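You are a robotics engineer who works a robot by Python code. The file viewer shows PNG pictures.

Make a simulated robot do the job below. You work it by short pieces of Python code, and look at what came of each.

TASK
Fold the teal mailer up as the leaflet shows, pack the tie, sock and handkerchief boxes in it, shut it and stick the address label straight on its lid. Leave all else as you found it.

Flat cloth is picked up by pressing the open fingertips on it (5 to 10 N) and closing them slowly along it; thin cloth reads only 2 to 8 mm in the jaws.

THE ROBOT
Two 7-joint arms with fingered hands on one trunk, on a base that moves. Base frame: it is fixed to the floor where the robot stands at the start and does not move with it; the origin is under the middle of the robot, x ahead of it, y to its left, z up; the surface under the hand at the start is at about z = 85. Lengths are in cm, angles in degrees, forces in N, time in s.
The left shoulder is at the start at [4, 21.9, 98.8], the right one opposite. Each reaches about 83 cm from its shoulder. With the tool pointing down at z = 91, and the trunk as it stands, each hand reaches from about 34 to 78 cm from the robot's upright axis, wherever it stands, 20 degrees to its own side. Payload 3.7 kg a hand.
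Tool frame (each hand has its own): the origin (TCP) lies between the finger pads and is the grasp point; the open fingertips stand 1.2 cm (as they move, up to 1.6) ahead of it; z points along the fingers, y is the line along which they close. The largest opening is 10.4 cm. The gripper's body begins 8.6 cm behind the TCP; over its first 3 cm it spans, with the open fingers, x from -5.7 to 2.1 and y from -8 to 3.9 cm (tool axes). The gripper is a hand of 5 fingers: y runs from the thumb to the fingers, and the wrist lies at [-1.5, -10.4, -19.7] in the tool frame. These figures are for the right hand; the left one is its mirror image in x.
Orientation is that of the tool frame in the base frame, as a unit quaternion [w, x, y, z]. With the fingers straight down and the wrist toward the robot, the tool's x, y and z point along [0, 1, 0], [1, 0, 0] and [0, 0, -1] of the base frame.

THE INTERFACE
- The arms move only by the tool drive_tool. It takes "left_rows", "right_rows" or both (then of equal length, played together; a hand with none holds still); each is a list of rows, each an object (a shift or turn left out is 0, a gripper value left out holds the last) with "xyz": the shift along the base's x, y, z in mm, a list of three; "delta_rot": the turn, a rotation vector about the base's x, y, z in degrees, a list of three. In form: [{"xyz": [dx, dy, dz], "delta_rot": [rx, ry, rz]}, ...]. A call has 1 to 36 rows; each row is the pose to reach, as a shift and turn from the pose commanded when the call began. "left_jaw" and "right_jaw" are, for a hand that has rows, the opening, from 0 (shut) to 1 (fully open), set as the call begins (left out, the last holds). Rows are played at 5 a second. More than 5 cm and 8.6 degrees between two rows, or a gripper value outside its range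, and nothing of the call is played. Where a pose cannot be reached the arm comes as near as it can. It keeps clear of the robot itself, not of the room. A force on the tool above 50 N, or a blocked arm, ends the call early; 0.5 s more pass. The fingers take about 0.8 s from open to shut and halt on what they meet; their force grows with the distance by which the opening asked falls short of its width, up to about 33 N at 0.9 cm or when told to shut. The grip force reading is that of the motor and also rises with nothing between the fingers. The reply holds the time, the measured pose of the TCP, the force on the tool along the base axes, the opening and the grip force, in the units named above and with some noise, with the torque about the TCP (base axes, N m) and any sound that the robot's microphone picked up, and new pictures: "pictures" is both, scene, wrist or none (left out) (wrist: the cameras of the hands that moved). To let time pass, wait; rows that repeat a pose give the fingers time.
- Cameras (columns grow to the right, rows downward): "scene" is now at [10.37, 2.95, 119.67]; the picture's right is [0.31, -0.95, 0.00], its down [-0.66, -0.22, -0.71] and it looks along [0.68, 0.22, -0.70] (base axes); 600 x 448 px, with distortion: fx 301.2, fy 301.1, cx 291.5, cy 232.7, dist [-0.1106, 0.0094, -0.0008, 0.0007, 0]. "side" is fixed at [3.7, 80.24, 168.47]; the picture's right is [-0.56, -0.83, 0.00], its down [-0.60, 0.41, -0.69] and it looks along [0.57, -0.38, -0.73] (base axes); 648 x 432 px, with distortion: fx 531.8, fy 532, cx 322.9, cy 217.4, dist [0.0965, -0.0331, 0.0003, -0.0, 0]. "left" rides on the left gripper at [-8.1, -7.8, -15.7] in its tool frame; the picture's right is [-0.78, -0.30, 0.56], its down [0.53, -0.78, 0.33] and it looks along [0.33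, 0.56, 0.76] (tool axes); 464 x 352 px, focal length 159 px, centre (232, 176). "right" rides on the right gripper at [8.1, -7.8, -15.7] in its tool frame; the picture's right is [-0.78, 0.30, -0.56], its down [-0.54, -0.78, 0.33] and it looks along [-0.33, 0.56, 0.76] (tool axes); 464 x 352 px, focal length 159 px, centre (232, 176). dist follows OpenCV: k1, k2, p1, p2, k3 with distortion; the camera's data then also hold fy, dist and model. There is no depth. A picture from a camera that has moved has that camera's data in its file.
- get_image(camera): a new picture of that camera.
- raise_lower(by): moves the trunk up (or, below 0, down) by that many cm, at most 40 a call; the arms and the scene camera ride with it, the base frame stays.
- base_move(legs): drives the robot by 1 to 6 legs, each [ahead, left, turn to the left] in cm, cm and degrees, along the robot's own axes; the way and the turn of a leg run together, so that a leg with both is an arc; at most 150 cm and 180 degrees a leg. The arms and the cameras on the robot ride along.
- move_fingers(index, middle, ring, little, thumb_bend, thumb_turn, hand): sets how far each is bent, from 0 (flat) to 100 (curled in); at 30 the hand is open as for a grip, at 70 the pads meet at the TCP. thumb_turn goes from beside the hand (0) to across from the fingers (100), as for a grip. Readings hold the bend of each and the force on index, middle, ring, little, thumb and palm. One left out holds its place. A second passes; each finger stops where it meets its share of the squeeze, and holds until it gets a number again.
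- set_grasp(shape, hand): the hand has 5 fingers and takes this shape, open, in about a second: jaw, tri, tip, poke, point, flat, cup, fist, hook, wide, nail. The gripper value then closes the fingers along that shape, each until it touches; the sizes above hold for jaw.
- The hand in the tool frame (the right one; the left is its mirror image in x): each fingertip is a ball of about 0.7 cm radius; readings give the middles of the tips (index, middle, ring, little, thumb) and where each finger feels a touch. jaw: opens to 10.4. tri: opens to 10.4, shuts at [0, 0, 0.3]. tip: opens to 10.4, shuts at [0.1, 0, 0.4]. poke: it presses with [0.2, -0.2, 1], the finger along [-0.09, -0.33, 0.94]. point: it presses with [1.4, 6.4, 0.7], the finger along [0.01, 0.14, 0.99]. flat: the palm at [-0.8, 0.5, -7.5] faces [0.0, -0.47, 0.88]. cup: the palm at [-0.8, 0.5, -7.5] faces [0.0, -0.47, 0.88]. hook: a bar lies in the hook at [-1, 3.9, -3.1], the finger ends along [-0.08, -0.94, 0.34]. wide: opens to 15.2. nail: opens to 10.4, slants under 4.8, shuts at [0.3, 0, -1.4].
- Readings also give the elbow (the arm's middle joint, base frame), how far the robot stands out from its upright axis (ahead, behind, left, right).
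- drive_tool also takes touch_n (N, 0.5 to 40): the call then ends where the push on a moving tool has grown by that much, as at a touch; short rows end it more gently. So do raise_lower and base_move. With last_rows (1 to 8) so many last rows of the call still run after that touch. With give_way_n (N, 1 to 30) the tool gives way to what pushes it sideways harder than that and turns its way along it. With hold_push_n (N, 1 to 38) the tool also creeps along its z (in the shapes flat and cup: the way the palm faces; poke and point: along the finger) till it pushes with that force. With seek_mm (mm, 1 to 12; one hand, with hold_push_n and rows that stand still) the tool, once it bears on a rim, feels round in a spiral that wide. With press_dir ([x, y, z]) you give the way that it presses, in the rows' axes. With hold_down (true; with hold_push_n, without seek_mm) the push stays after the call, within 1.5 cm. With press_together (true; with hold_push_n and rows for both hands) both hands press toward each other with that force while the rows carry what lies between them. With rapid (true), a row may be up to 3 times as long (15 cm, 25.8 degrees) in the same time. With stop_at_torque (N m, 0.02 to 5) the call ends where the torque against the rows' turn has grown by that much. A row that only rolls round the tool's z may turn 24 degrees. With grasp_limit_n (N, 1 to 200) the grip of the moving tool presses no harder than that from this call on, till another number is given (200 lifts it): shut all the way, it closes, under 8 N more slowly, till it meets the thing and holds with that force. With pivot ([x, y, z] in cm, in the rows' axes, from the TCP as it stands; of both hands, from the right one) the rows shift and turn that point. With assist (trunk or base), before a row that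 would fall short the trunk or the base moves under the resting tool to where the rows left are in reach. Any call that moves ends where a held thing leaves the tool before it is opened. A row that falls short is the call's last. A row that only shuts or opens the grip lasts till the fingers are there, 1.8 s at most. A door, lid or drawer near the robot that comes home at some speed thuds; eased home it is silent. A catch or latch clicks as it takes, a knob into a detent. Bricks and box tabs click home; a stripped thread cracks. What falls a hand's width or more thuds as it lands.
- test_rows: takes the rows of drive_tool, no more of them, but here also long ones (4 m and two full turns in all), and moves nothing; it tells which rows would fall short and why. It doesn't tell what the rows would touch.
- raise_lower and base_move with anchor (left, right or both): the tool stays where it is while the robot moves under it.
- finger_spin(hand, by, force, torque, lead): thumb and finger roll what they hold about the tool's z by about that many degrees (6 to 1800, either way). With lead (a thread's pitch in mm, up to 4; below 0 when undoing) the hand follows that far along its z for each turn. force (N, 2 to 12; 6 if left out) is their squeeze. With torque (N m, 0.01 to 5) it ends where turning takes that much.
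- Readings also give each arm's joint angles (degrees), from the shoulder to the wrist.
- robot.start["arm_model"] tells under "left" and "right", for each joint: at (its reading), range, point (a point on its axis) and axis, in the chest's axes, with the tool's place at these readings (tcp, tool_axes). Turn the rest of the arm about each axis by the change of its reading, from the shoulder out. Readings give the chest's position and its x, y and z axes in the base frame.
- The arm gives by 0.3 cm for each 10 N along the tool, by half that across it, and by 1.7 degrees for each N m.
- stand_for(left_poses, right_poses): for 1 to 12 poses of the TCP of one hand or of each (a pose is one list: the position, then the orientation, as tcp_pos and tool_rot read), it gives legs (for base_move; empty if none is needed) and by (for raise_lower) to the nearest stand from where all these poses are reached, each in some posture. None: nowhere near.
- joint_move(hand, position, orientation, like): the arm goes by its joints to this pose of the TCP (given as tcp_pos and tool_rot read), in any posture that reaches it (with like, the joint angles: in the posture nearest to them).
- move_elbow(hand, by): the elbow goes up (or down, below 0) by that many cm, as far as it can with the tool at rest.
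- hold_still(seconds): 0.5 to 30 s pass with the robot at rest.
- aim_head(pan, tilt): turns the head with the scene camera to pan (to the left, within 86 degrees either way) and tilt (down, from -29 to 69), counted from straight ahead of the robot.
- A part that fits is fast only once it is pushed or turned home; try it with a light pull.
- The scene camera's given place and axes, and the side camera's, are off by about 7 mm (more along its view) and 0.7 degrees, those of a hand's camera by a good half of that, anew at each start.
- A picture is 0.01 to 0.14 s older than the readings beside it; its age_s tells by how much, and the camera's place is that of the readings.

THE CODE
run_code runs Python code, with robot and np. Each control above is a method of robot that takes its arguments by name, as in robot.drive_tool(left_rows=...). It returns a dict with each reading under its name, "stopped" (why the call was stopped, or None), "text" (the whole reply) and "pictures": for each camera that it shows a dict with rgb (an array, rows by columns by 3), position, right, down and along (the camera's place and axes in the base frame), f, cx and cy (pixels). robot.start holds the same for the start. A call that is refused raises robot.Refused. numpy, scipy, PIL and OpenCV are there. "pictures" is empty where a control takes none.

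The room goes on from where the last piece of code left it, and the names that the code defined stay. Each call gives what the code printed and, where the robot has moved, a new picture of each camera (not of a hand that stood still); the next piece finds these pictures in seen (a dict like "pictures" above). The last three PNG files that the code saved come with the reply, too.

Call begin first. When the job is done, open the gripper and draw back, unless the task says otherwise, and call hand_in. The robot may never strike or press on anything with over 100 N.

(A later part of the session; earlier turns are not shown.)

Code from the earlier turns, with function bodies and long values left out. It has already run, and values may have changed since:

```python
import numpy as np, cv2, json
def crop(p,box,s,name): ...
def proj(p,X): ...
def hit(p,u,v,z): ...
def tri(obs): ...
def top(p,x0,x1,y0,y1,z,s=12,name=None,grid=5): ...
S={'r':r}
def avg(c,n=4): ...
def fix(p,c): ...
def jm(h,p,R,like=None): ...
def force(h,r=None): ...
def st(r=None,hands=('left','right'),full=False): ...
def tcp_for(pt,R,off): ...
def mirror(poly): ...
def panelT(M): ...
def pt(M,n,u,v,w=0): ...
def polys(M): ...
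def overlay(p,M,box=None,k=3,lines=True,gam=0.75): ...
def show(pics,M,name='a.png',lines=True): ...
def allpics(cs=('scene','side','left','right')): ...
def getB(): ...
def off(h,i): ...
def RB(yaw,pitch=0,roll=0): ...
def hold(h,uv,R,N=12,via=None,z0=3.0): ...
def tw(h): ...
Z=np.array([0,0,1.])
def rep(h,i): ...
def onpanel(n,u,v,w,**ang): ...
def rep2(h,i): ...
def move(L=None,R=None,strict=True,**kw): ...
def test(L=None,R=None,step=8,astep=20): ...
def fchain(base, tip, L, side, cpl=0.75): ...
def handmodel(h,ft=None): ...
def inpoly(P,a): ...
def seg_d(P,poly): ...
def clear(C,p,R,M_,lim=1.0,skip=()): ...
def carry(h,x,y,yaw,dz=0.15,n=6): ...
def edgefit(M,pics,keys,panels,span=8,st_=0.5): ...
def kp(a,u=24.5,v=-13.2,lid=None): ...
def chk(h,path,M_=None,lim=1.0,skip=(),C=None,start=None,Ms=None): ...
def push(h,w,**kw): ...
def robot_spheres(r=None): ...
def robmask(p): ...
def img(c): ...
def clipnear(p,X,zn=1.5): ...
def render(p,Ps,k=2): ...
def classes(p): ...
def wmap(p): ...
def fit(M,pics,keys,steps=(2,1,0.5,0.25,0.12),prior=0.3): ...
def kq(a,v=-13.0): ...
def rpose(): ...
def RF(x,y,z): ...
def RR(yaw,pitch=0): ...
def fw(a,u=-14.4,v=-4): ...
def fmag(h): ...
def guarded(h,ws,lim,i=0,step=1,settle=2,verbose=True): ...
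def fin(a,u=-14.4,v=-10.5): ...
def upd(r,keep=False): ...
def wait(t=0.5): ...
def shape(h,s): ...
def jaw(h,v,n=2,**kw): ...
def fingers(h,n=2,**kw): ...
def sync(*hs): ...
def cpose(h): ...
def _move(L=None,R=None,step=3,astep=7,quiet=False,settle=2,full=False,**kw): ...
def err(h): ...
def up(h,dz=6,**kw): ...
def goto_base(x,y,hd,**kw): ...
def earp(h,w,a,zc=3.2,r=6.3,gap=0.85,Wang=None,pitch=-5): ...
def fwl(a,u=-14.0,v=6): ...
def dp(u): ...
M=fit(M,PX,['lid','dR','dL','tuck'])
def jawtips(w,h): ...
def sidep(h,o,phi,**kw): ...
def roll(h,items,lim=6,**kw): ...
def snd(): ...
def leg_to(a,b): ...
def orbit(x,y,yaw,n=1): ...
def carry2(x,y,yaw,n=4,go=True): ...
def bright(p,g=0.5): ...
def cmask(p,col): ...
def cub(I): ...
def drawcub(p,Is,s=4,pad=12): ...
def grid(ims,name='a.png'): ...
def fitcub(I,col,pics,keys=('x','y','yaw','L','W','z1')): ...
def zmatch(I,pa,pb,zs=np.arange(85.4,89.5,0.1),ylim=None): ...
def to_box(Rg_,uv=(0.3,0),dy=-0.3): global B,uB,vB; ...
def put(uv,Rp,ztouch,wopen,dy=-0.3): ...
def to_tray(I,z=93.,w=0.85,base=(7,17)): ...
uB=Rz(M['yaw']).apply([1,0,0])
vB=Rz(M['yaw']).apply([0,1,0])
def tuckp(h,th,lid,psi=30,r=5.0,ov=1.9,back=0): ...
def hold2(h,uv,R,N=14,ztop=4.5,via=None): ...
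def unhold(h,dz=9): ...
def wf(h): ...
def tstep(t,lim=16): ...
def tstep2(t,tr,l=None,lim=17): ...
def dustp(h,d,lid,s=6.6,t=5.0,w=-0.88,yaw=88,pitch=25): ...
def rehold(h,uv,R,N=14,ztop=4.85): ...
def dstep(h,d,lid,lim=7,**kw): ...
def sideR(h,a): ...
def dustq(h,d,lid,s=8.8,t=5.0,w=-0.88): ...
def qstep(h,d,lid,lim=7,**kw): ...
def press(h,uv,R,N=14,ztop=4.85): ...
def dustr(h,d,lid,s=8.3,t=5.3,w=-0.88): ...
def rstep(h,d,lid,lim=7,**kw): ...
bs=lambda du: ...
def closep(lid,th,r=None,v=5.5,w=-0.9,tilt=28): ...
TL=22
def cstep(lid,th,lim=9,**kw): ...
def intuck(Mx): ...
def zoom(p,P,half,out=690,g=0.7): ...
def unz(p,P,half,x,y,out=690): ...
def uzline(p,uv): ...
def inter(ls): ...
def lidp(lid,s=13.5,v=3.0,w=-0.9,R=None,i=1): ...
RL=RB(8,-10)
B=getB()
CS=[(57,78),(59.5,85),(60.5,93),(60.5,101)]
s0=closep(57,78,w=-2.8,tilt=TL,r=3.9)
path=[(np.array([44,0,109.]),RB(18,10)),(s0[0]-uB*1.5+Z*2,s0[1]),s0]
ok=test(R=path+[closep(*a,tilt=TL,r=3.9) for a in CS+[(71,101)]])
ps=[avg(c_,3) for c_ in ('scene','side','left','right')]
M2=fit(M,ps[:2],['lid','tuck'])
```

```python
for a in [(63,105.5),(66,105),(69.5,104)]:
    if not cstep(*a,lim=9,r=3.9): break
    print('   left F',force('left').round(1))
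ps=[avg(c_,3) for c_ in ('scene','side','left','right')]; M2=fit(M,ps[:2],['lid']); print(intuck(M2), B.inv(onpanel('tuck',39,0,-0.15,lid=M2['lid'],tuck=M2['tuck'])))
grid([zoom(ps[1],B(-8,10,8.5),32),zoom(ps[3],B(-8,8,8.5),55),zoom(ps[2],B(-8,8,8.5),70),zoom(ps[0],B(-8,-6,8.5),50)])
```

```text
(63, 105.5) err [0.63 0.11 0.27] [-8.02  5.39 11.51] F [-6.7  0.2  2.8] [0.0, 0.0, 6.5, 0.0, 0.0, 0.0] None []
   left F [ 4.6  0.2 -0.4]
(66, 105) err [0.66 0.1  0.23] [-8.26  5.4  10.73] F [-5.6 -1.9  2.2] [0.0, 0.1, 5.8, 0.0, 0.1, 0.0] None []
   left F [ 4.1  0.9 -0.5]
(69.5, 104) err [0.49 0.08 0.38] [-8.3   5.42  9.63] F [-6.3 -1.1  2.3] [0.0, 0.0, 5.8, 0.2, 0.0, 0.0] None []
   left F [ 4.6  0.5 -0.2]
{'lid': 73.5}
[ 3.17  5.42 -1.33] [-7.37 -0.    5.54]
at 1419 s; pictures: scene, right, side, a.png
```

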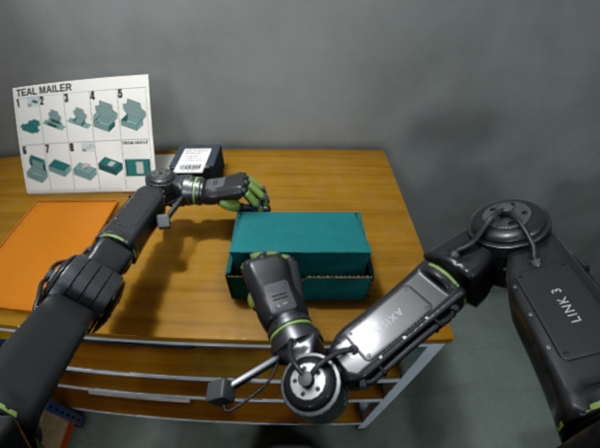

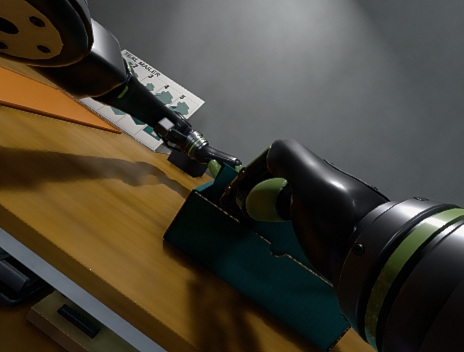

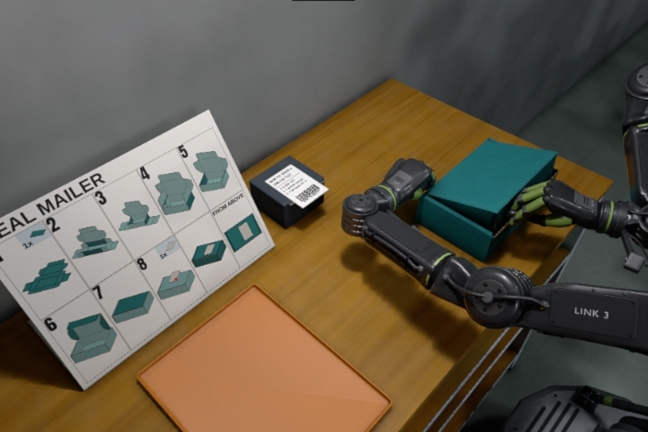

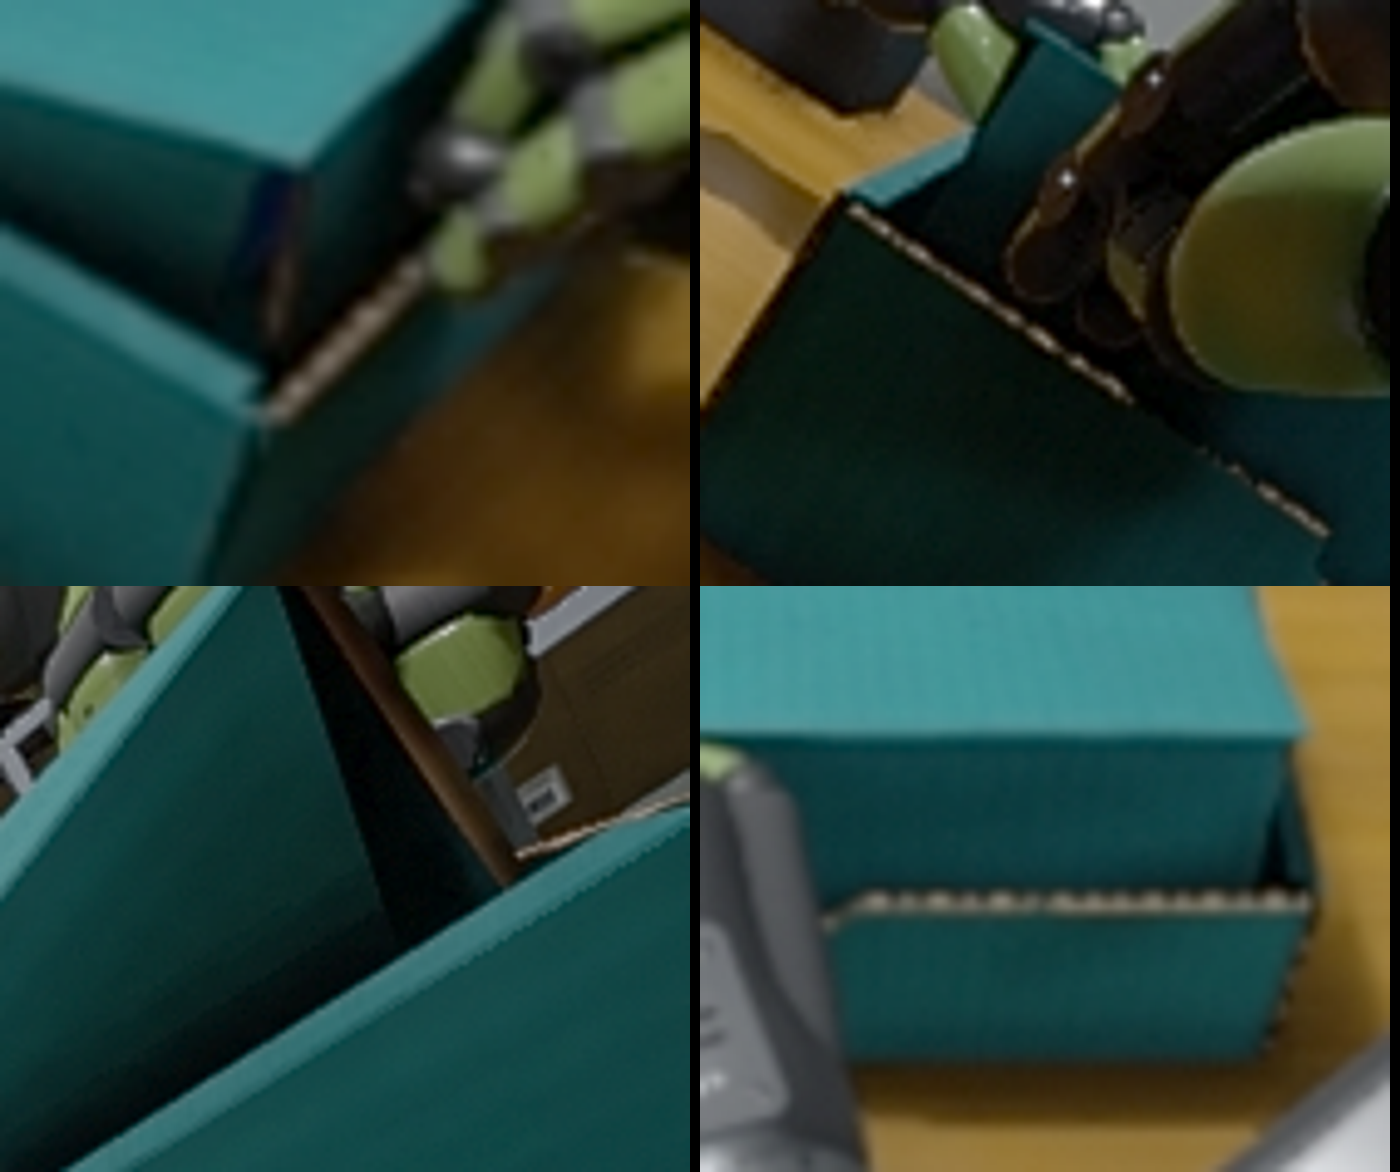

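```python
M.update(lid=73.5,tuck=100)
p,R=cpose('right')
RL=RB(8,-3)
a0=lidp(73,R=RL,s=14,v=0.0,w=-2.8)
path=[(p-uB*1.3+Z*0.1,R),(p-uB*2.2+Z*2.5,R),(np.array([42,1,102.]),RB(20,20)),(a0[0]+Z*1.5,RL),a0]
ok=test(R=path+[lidp(92,R=RL,s=14,v=0)]); chk('right',path,lim=0.9)
assert ok
move(R=path[0],step=0.4,quiet=True); rep2('right',2)
move(R=path[1:],step=1.5,quiet=True)
ps=[avg(c_,2) for c_ in ('scene','side','left','right')]; M2=fit(M,ps[:2],['x','y','yaw','lid']); M.update(M2); B=getB(); show(ps,M2,'a.png',lines=False)
```

```text
seg 0 {'ring/tuck': 0.8, 'little/tuck': 0.8}
[-9.14  5.46 10.  ] F [ 0.2 -0.1  0.1] [0.0, 0.0, 0.1, 0.0, 0.0, 0.0] None []
{'x': 52.7, 'y': -5.1, 'yaw': 0.9, 'lid': 72.5}
at 1424 s; pictures: scene, right, side, a.png
```

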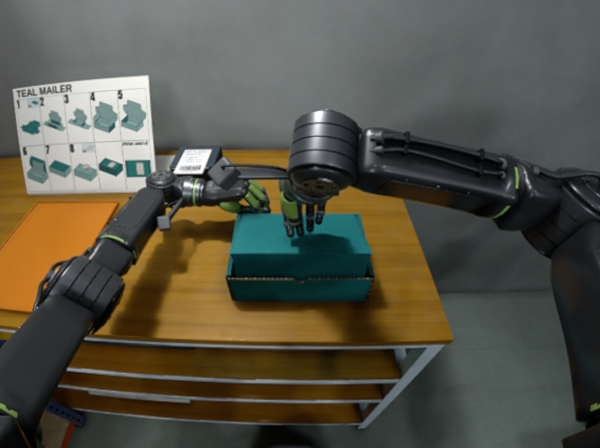

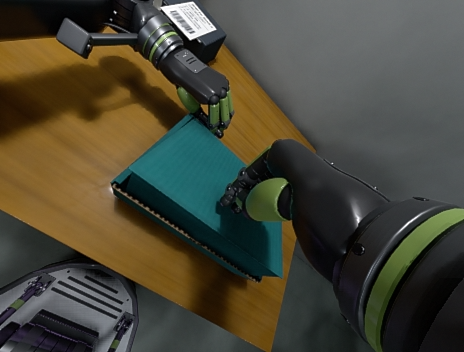

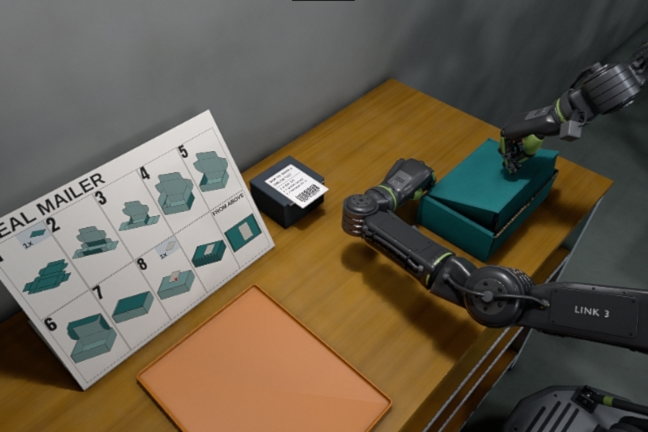

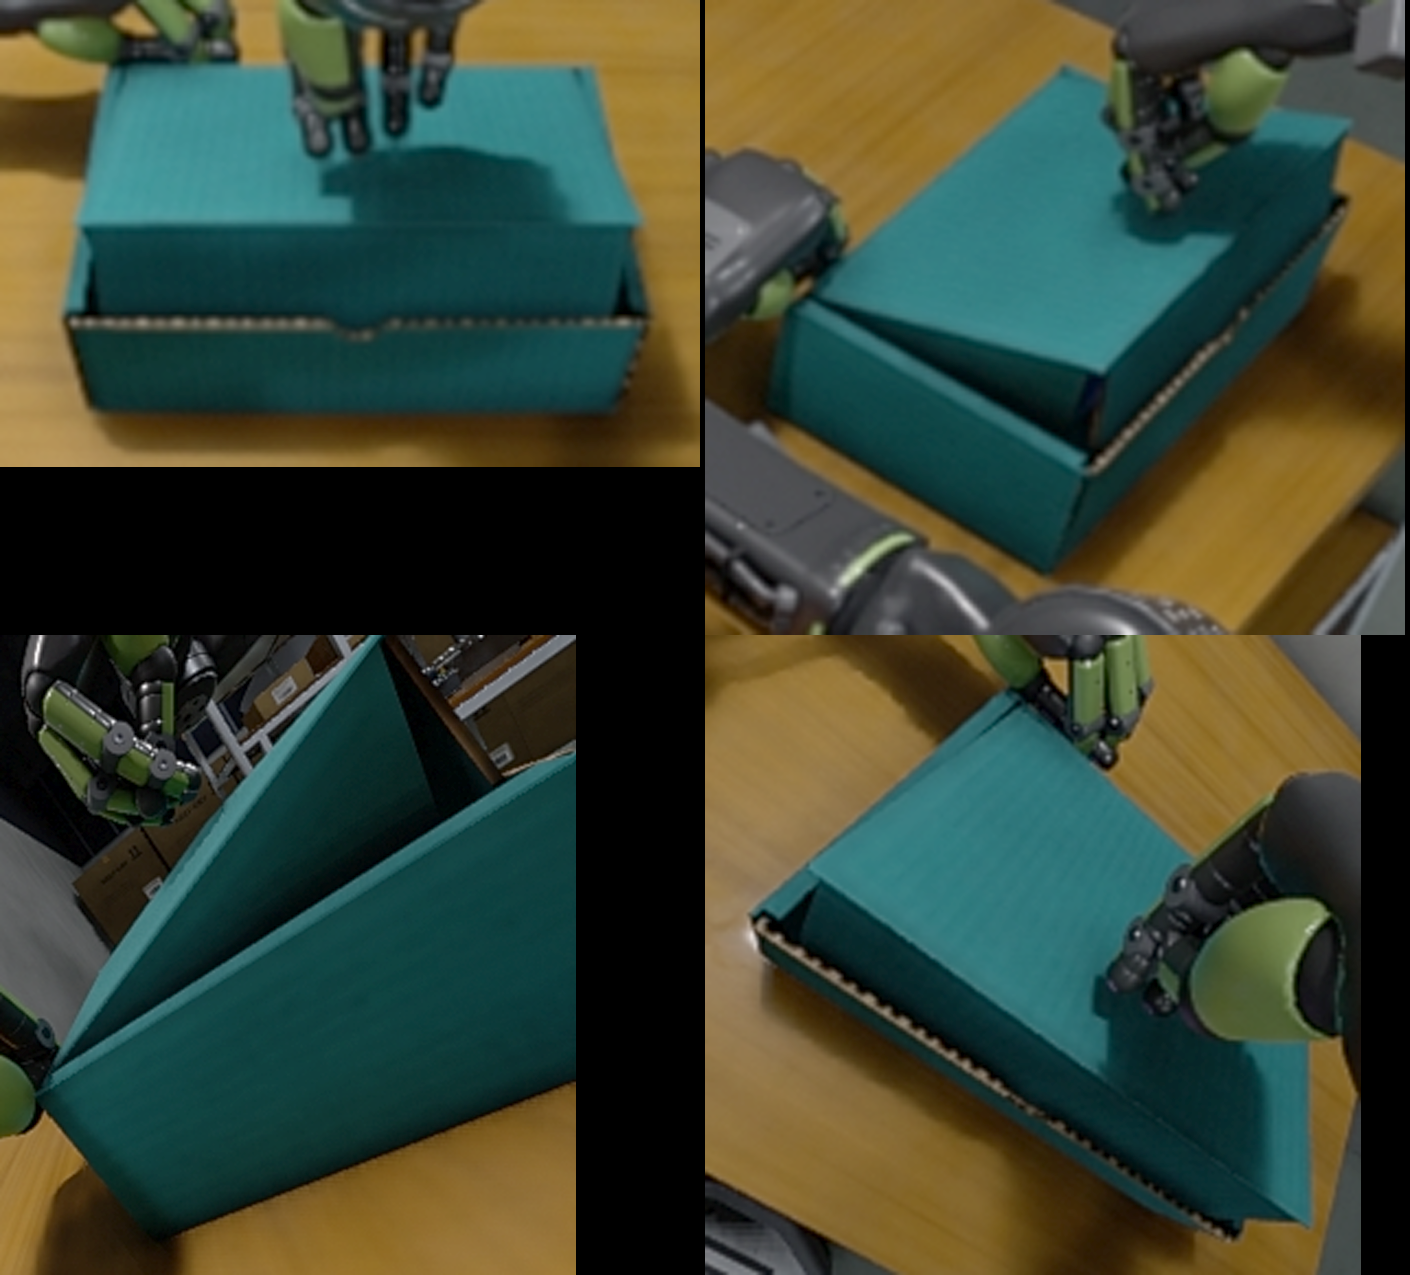

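```python
for l in (74,78,82,85,87.5,89.5,91,92.5,94):
    push('right',lidp(l,R=RL,s=14,v=0),step=0.5,settle=2); print(l,end=' '); rep2('right',1)
    if wf('right')>7: break
ps=[avg(c_,2) for c_ in ('scene','side','left','right')]; show(ps,{**M,'lid':90,'tuck':90},'a.png',lines=False)
```

```text
74 [-4.8  -0.04 12.91] F [-0.2 -0.6  1.7] [0.0, 0.0, 0.0, 0.0, 0.0, 0.1] None []
78 [-5.21 -0.06 11.99] F [ 0.7 -0.2  1.1] [0.0, 0.0, 0.0, 0.0, 0.0, 0.0] None []
82 [-5.39 -0.04 11.16] F [ 0.7 -0.5  1.4] [0.0, 0.0, 0.1, 0.0, 0.0, 0.1] None []
85 [-5.72  0.   10.39] F [ 0.5 -0.2  1.3] [0.0, 0.0, 0.0, 0.0, 0.0, 0.0] None []
87.5 [-5.68 -0.11  9.64] F [ 0.3 -0.2  1.3] [0.1, 0.0, 0.0, 0.2, 0.0, 0.0] None []
89.5 [-5.72  0.01  9.14] F [-0.1 -0.1  1.1] [0.0, 0.0, 0.0, 0.0, 0.0, 0.0] None []
91 [-5.77 -0.06  8.75] F [0.1 0.3 0.8] [0.0, 0.0, 0.1, 0.1, 0.0, 0.0] None []
92.5 [-5.87  0.01  8.7 ] F [ 0.9 -1.   5.5] [10.8, 0.0, 0.0, 0.0, 0.0, 0.0] None []
94 [-5.62  0.06  8.66] F [ 0.2 -0.2 11.7] [15.3, 0.0, 1.1, 0.0, 0.0, 0.1] None []
at 1432 s; pictures: scene, right, side, a.png
```

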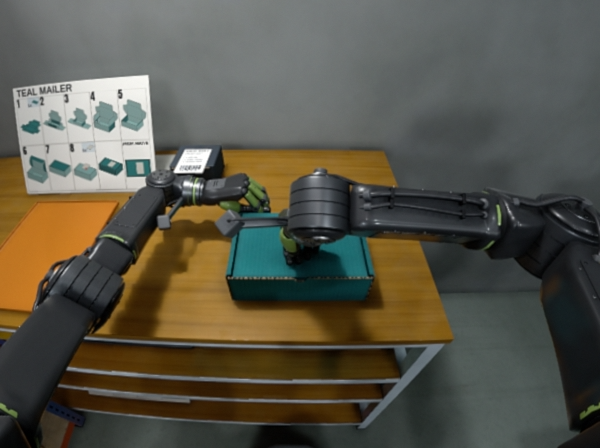

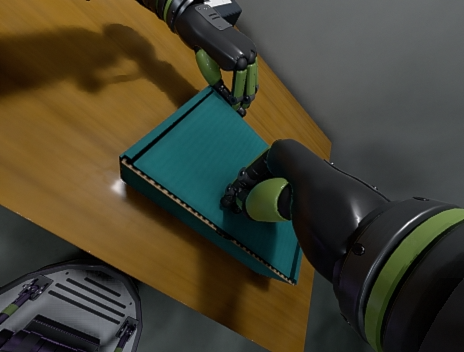

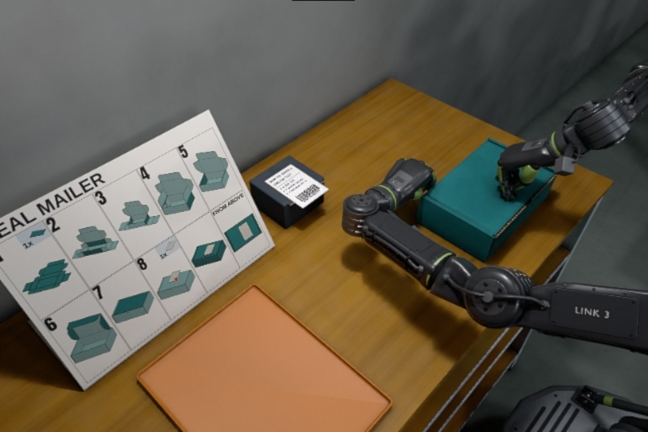

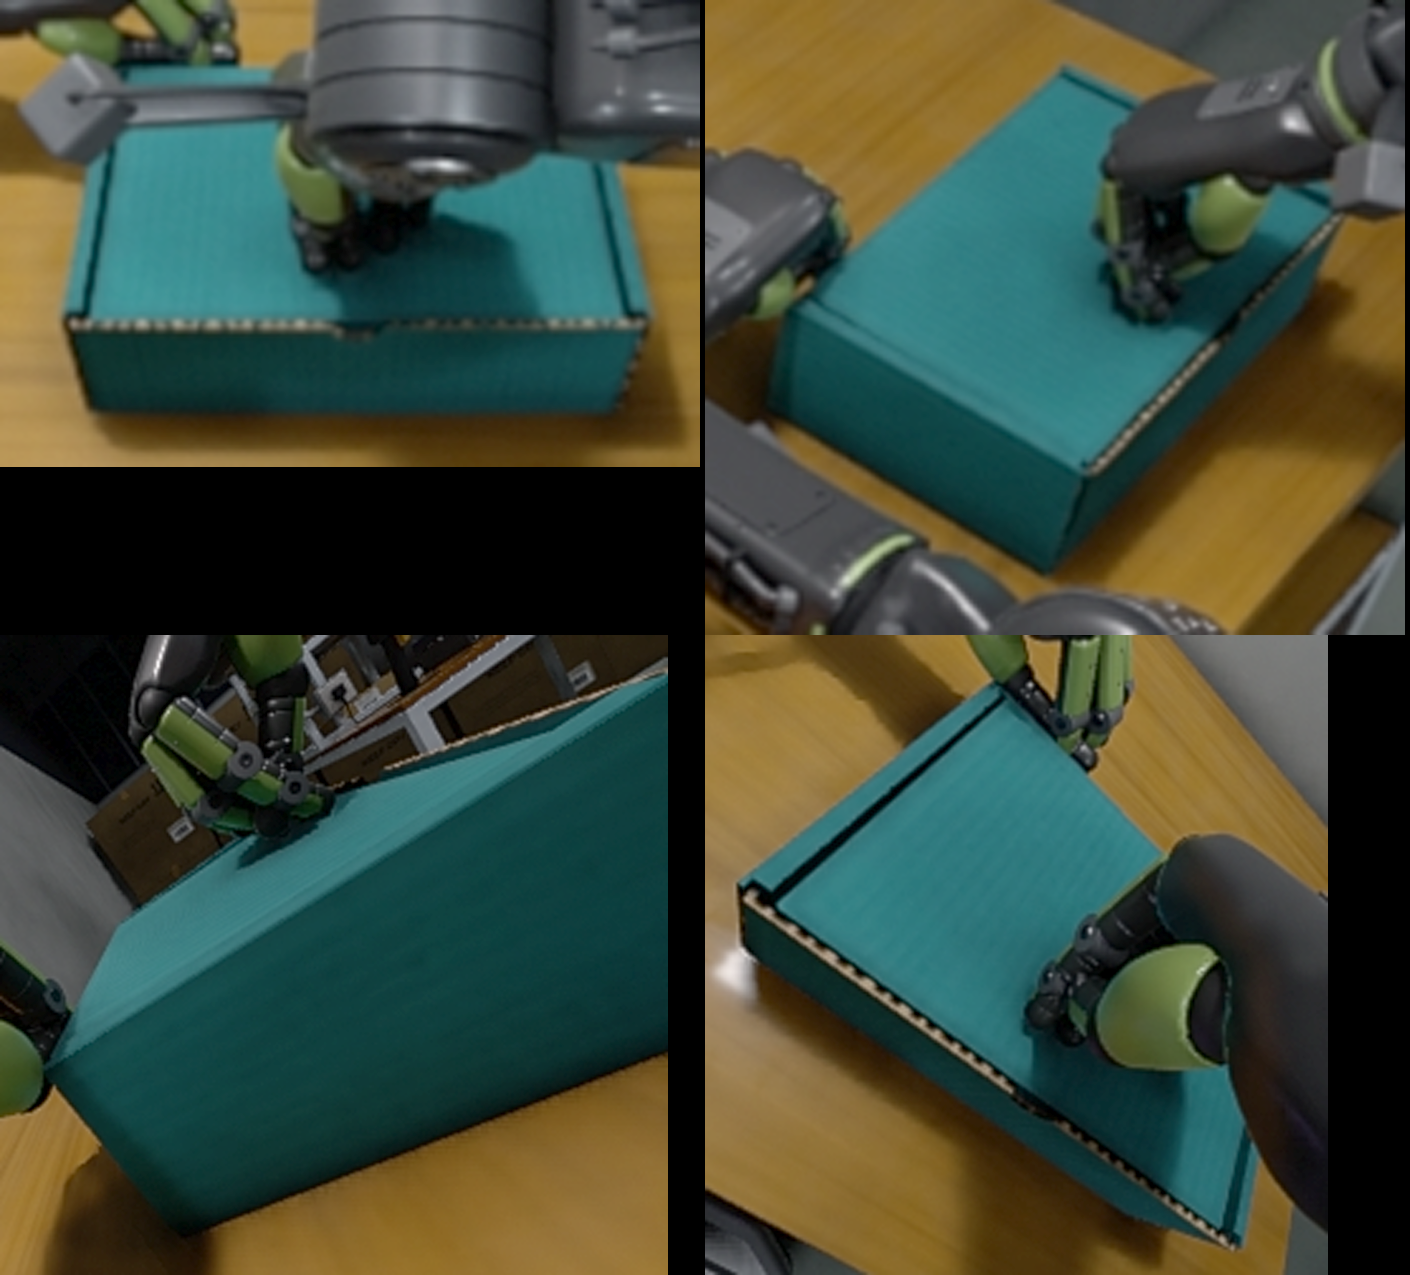

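```python
p,R=cpose('right'); move(R=[(p+Z*1.5,R),(p+Z*6-vB*3,R)],step=0.6,quiet=True); print(snd())
wait(4); print(snd())
ps=[avg(c_,3) for c_ in ('scene','side','left','right')]; M.update(lid=91,tuck=90); show(ps,M,'a.png',lines=False)
```

```text
[]
[]
at 1439 s; pictures: scene, right, side, a.png
```

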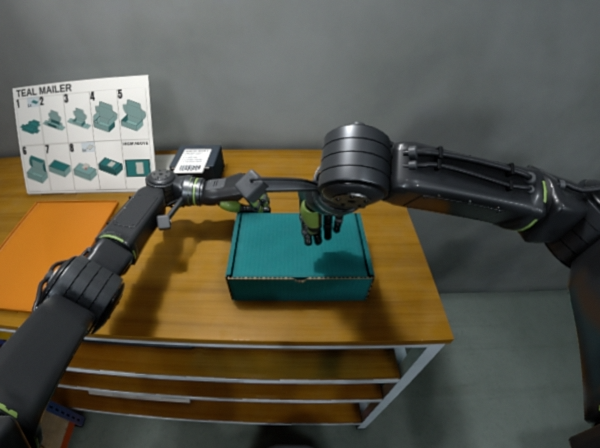

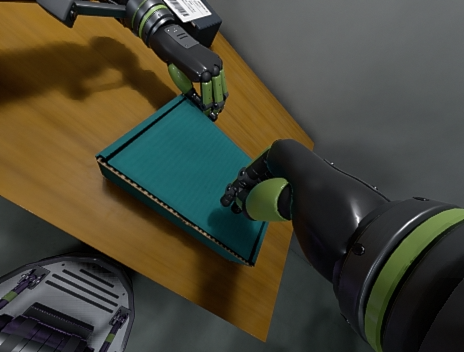

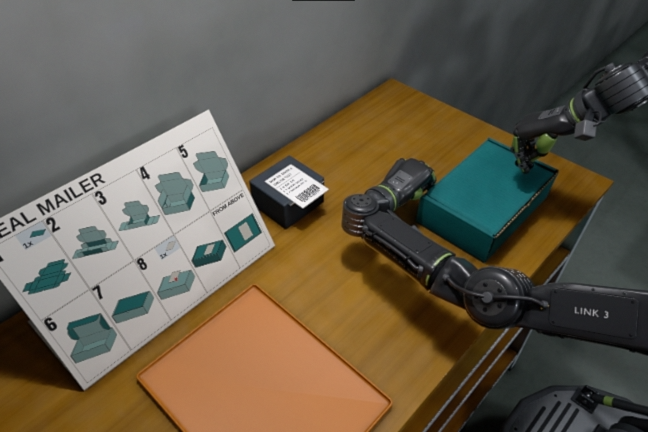

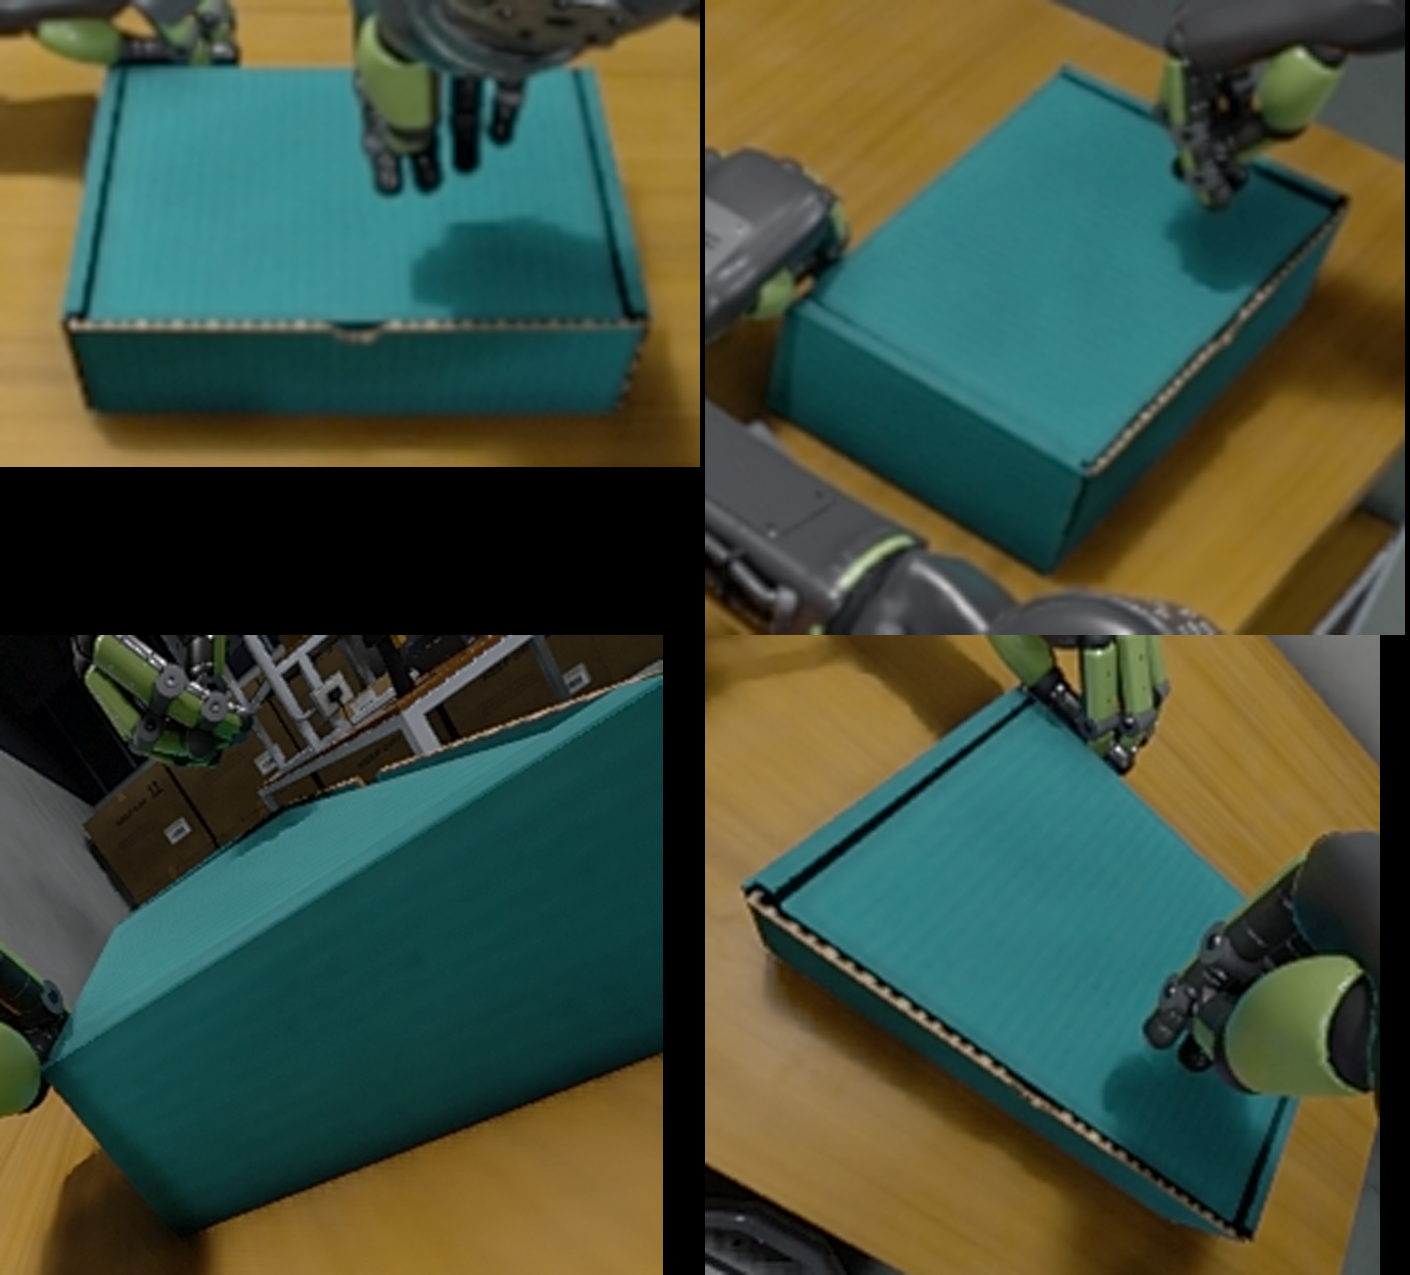

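```python
import inspect
st(full=True)
print(M)
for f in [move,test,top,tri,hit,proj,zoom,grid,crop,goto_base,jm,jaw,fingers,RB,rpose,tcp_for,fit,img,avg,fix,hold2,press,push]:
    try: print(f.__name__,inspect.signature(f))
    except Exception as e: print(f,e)
ps=allpics()
print(type(ps))
```

```text
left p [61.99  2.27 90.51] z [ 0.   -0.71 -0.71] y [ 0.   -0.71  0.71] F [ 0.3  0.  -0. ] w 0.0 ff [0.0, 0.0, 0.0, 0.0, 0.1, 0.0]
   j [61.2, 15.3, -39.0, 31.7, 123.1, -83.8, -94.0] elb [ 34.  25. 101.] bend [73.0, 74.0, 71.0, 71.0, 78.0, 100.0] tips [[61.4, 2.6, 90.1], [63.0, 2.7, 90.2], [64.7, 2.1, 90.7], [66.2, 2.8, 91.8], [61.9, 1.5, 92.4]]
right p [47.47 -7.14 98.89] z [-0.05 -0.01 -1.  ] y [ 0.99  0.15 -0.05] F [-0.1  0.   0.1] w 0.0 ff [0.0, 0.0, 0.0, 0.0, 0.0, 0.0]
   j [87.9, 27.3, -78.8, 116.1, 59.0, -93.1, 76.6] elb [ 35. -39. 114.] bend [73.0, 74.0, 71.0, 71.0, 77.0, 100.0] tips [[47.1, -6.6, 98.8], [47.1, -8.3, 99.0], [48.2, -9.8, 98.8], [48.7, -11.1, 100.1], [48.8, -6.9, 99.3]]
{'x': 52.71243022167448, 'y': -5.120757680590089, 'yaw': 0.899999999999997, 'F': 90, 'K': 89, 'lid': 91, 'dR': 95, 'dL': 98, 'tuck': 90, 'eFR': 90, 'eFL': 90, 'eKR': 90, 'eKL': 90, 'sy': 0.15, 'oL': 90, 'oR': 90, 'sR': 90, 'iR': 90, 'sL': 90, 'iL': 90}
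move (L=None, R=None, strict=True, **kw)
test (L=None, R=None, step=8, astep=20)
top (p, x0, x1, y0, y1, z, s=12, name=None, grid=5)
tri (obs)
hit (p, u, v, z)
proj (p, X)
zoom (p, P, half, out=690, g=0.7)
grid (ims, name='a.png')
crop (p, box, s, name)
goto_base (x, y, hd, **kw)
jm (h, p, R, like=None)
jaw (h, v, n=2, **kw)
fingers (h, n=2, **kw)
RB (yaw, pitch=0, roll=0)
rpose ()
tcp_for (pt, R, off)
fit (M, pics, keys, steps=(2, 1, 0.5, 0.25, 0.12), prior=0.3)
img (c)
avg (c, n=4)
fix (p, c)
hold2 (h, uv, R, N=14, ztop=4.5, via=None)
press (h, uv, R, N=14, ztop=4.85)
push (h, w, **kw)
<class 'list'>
at 1439 s; pictures: none, as the robot has not moved
```

```python
from PIL import Image
for k in ['leaf1','leaf2']:
    p=S[k]; print(k,type(p), (p.keys() if isinstance(p,dict) else None))
print([k for k in S.keys()])
Image.fromarray(S['leaf1']['rgb']).resize((S['leaf1']['rgb'].shape[1]*2,S['leaf1']['rgb'].shape[0]*2),Image.LANCZOS).save('l1.png')
Image.fromarray(S['leaf2']['rgb']).resize((S['leaf2']['rgb'].shape[1]*2,S['leaf2']['rgb'].shape[0]*2),Image.LANCZOS).save('l2.png')
grid([p['rgb'] for p in ps],'a.png')
```

```text
leaf1 <class 'dict'> dict_keys(['position', 'right', 'down', 'along', 'f', 'cx', 'cy', 'age_s', 'rgb'])
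leaf2 <class 'dict'> dict_keys(['position', 'right', 'down', 'along', 'f', 'cx', 'cy', 'age_s', 'rgb'])
['r', 'sc0', 'sd0', 'rt0', 'lf0', 'leaf1', 'leaf2', 'wright', 'wleft']
at 1439 s; pictures: l1.png, l2.png, a.png
```

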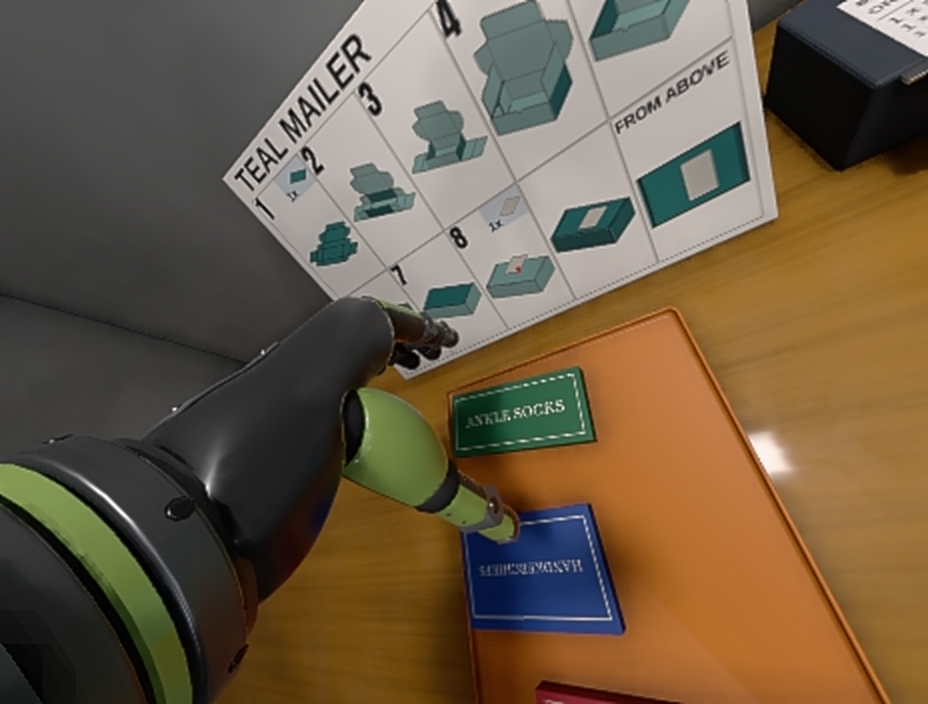

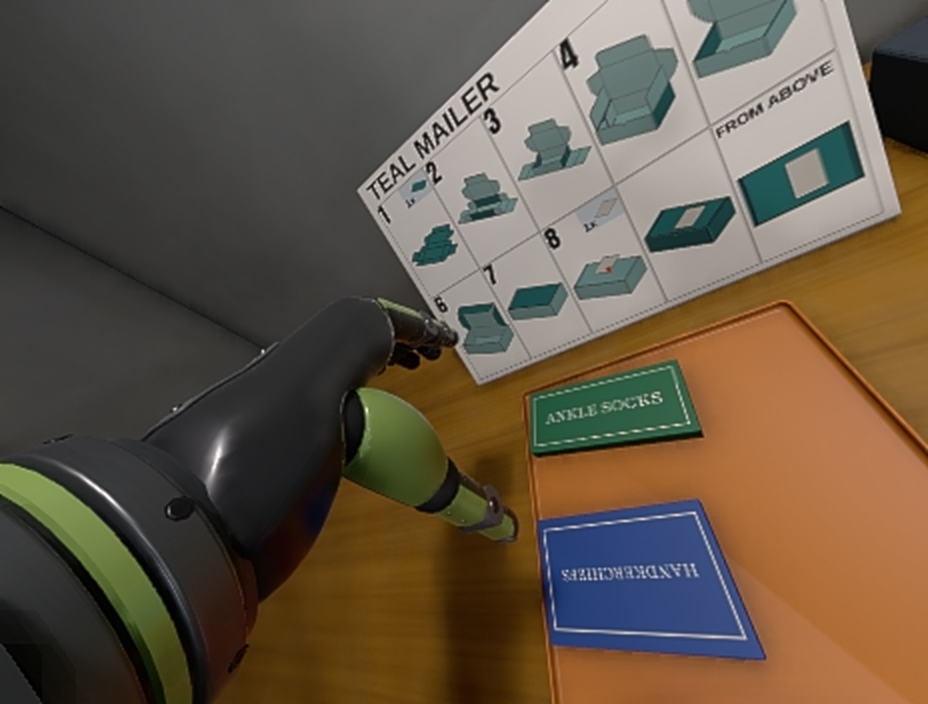

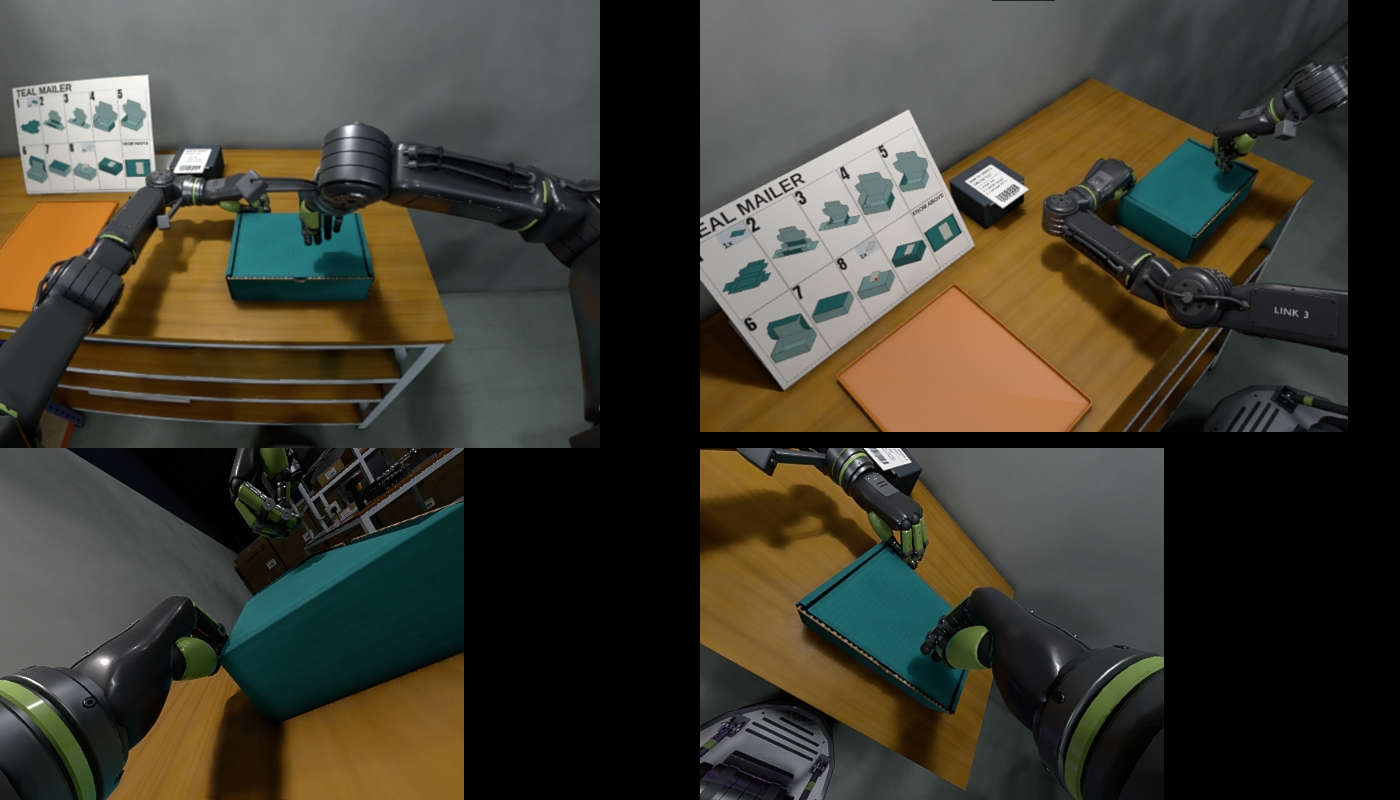

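```python
sync('left'); sync('right')
pl,Rl=cpose('left'); pr,Rr=cpose('right')
pathL=[(pl+np.array([1.0,1.0,0.5]),Rl),(pl+np.array([1.0,8,4]),Rl),(pl+np.array([-2,14,12]),Rl)]
print(test(L=pathL))
pathR=[(pr+np.array([0,-3,6]),Rr),(np.array([42,-28,108]),RB(8,-3))]
print(test(R=pathR))
```

```text
True
True
at 1441 s; pictures: scene, side
```

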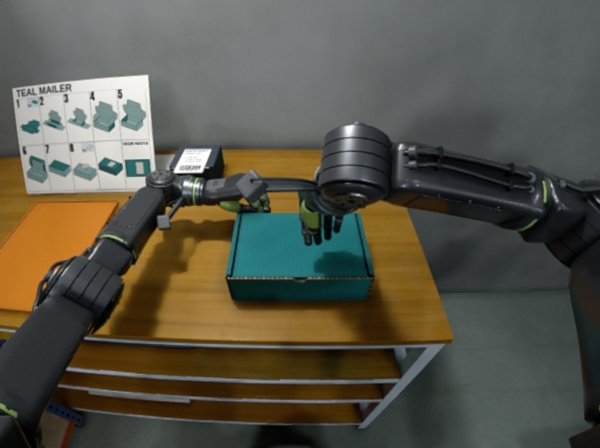

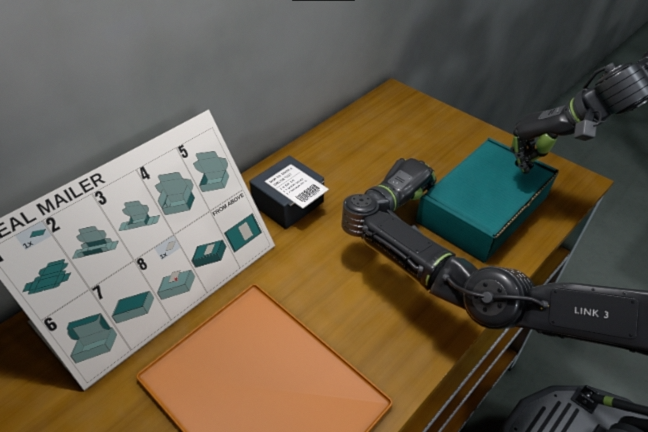

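```python
move(L=pathL); move(R=pathR)
st(full=True)
```

```text
left p [ 59.85  16.12 102.62] z [ 0.   -0.71 -0.71] y [ 0.   -0.71  0.71] F [-0.2  0.2  0. ] w 0.0 ff [0.0, 0.0, 0.0, 0.1, 0.0, 0.0]
right p [ 41.84 -28.04 107.79] z [-0.05 -0.   -1.  ] y [ 0.99  0.15 -0.05] F [-0.6 -0.6  0.1] w 0.0 ff [0.0, 0.0, 0.0, 0.0, 0.1, 0.0]
left p [ 59.84  16.04 102.61] z [ 0.   -0.71 -0.71] y [ 0.   -0.71  0.71] F [-0.1  0.   0.1] w 0.0 ff [0.0, 0.0, 0.1, 0.1, 0.0, 0.0]
   j [67.2, 32.0, -34.7, 41.3, 127.6, -95.7, -80.8] elb [ 32.  33. 106.] bend [73.0, 74.0, 71.0, 71.0, 78.0, 100.0] tips [[59.3, 16.4, 102.2], [60.8, 16.4, 102.3], [62.6, 15.8, 102.8], [64.0, 16.5, 103.9], [59.8, 15.3, 104.5]]
right p [ 41.84 -28.04 107.79] z [-0.05 -0.   -1.  ] y [ 0.99  0.15 -0.05] F [-0.6 -0.6  0.1] w 0.0 ff [0.0, 0.0, 0.0, 0.0, 0.1, 0.0]
   j [92.7, 67.4, -61.7, 129.2, 83.1, -92.6, 51.8] elb [ 20. -55. 116.] bend [73.0, 74.0, 71.0, 71.0, 77.0, 100.0] tips [[41.4, -27.5, 107.7], [41.4, -29.2, 107.9], [42.6, -30.7, 107.7], [43.1, -32.0, 109.0], [43.2, -27.8, 108.2]]
at 1446 s; pictures: scene, right, left, side
```

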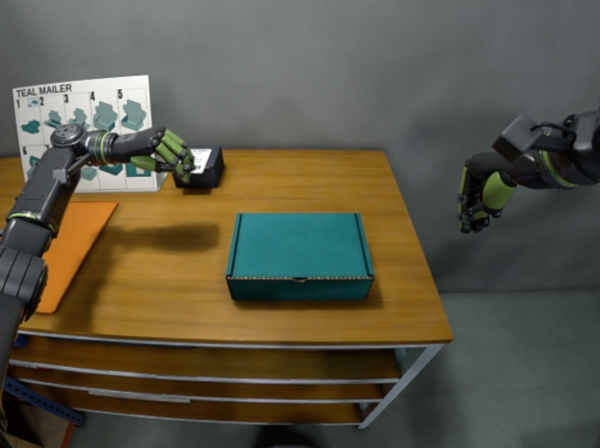

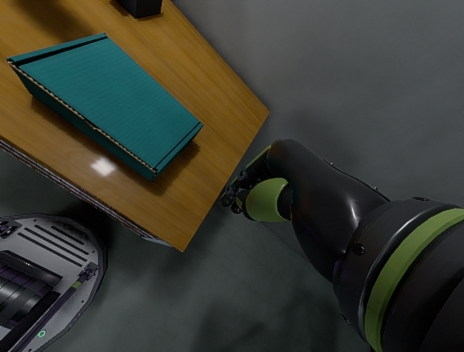

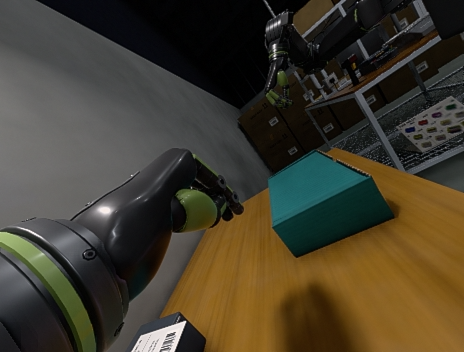

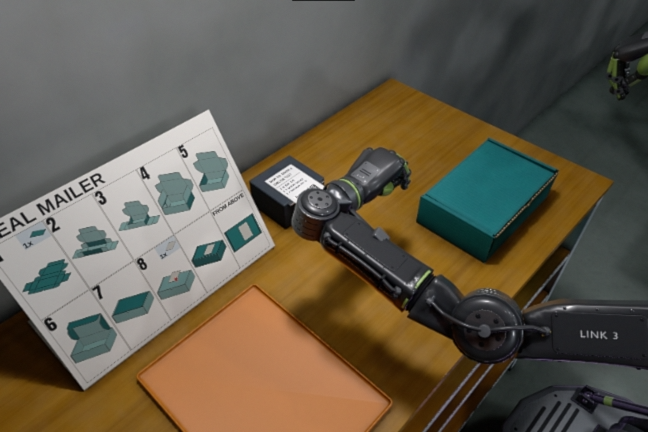

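```python
pl,Rl=cpose('left')
pathL=[(np.array([54,24,108]),RB(-60,40)),(np.array([50,36,108]),RB(-10,35))]
print(test(L=pathL))
move(L=pathL); st(full=True)
r=upd(robot.aim_head(pan=15,tilt=38))
sc=avg('scene'); sd=avg('side')
grid([zoom(sc,[82,23,93],50),zoom(sd,[82,23,93],55)],'a.png')
```

```text
True
left p [ 49.88  35.96 108.  ] z [ 0.57 -0.09 -0.82] y [ 0.81 -0.13  0.58] F [0.  0.1 0. ] w 0.0 ff [0.0, 0.0, 0.0, 0.1, 0.0, 0.0]
left p [ 49.88  35.96 108.  ] z [ 0.57 -0.09 -0.82] y [ 0.81 -0.13  0.58] F [0.  0.1 0. ] w 0.0 ff [0.0, 0.0, 0.0, 0.1, 0.0, 0.0]
   j [13.1, 122.2, -29.3, 121.4, 141.0, 9.7, -27.4] elb [  4.  45. 131.] bend [73.0, 74.0, 71.0, 71.0, 78.0, 100.0] tips [[49.4, 35.5, 107.6], [49.6, 37.0, 107.7], [50.6, 38.6, 108.2], [50.3, 40.1, 109.4], [51.0, 35.7, 109.8]]
right p [ 41.73 -28.   108.05] z [-0.06 -0.01 -1.  ] y [ 0.99  0.15 -0.06] F [-0.2  0.  -0.1] w 0.0 ff [0.1, 0.0, 0.1, 0.0, 0.0, 0.0]
   j [92.8, 67.1, -61.7, 128.8, 83.1, -92.8, 51.6] elb [ 20. -55. 116.] bend [73.0, 74.0, 71.0, 71.0, 77.0, 100.0] tips [[41.3, -27.5, 108.0], [41.3, -29.2, 108.2], [42.5, -30.7, 108.0], [43.0, -31.9, 109.2], [43.1, -27.8, 108.4]]
at 1452 s; pictures: scene, left, side, a.png
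```

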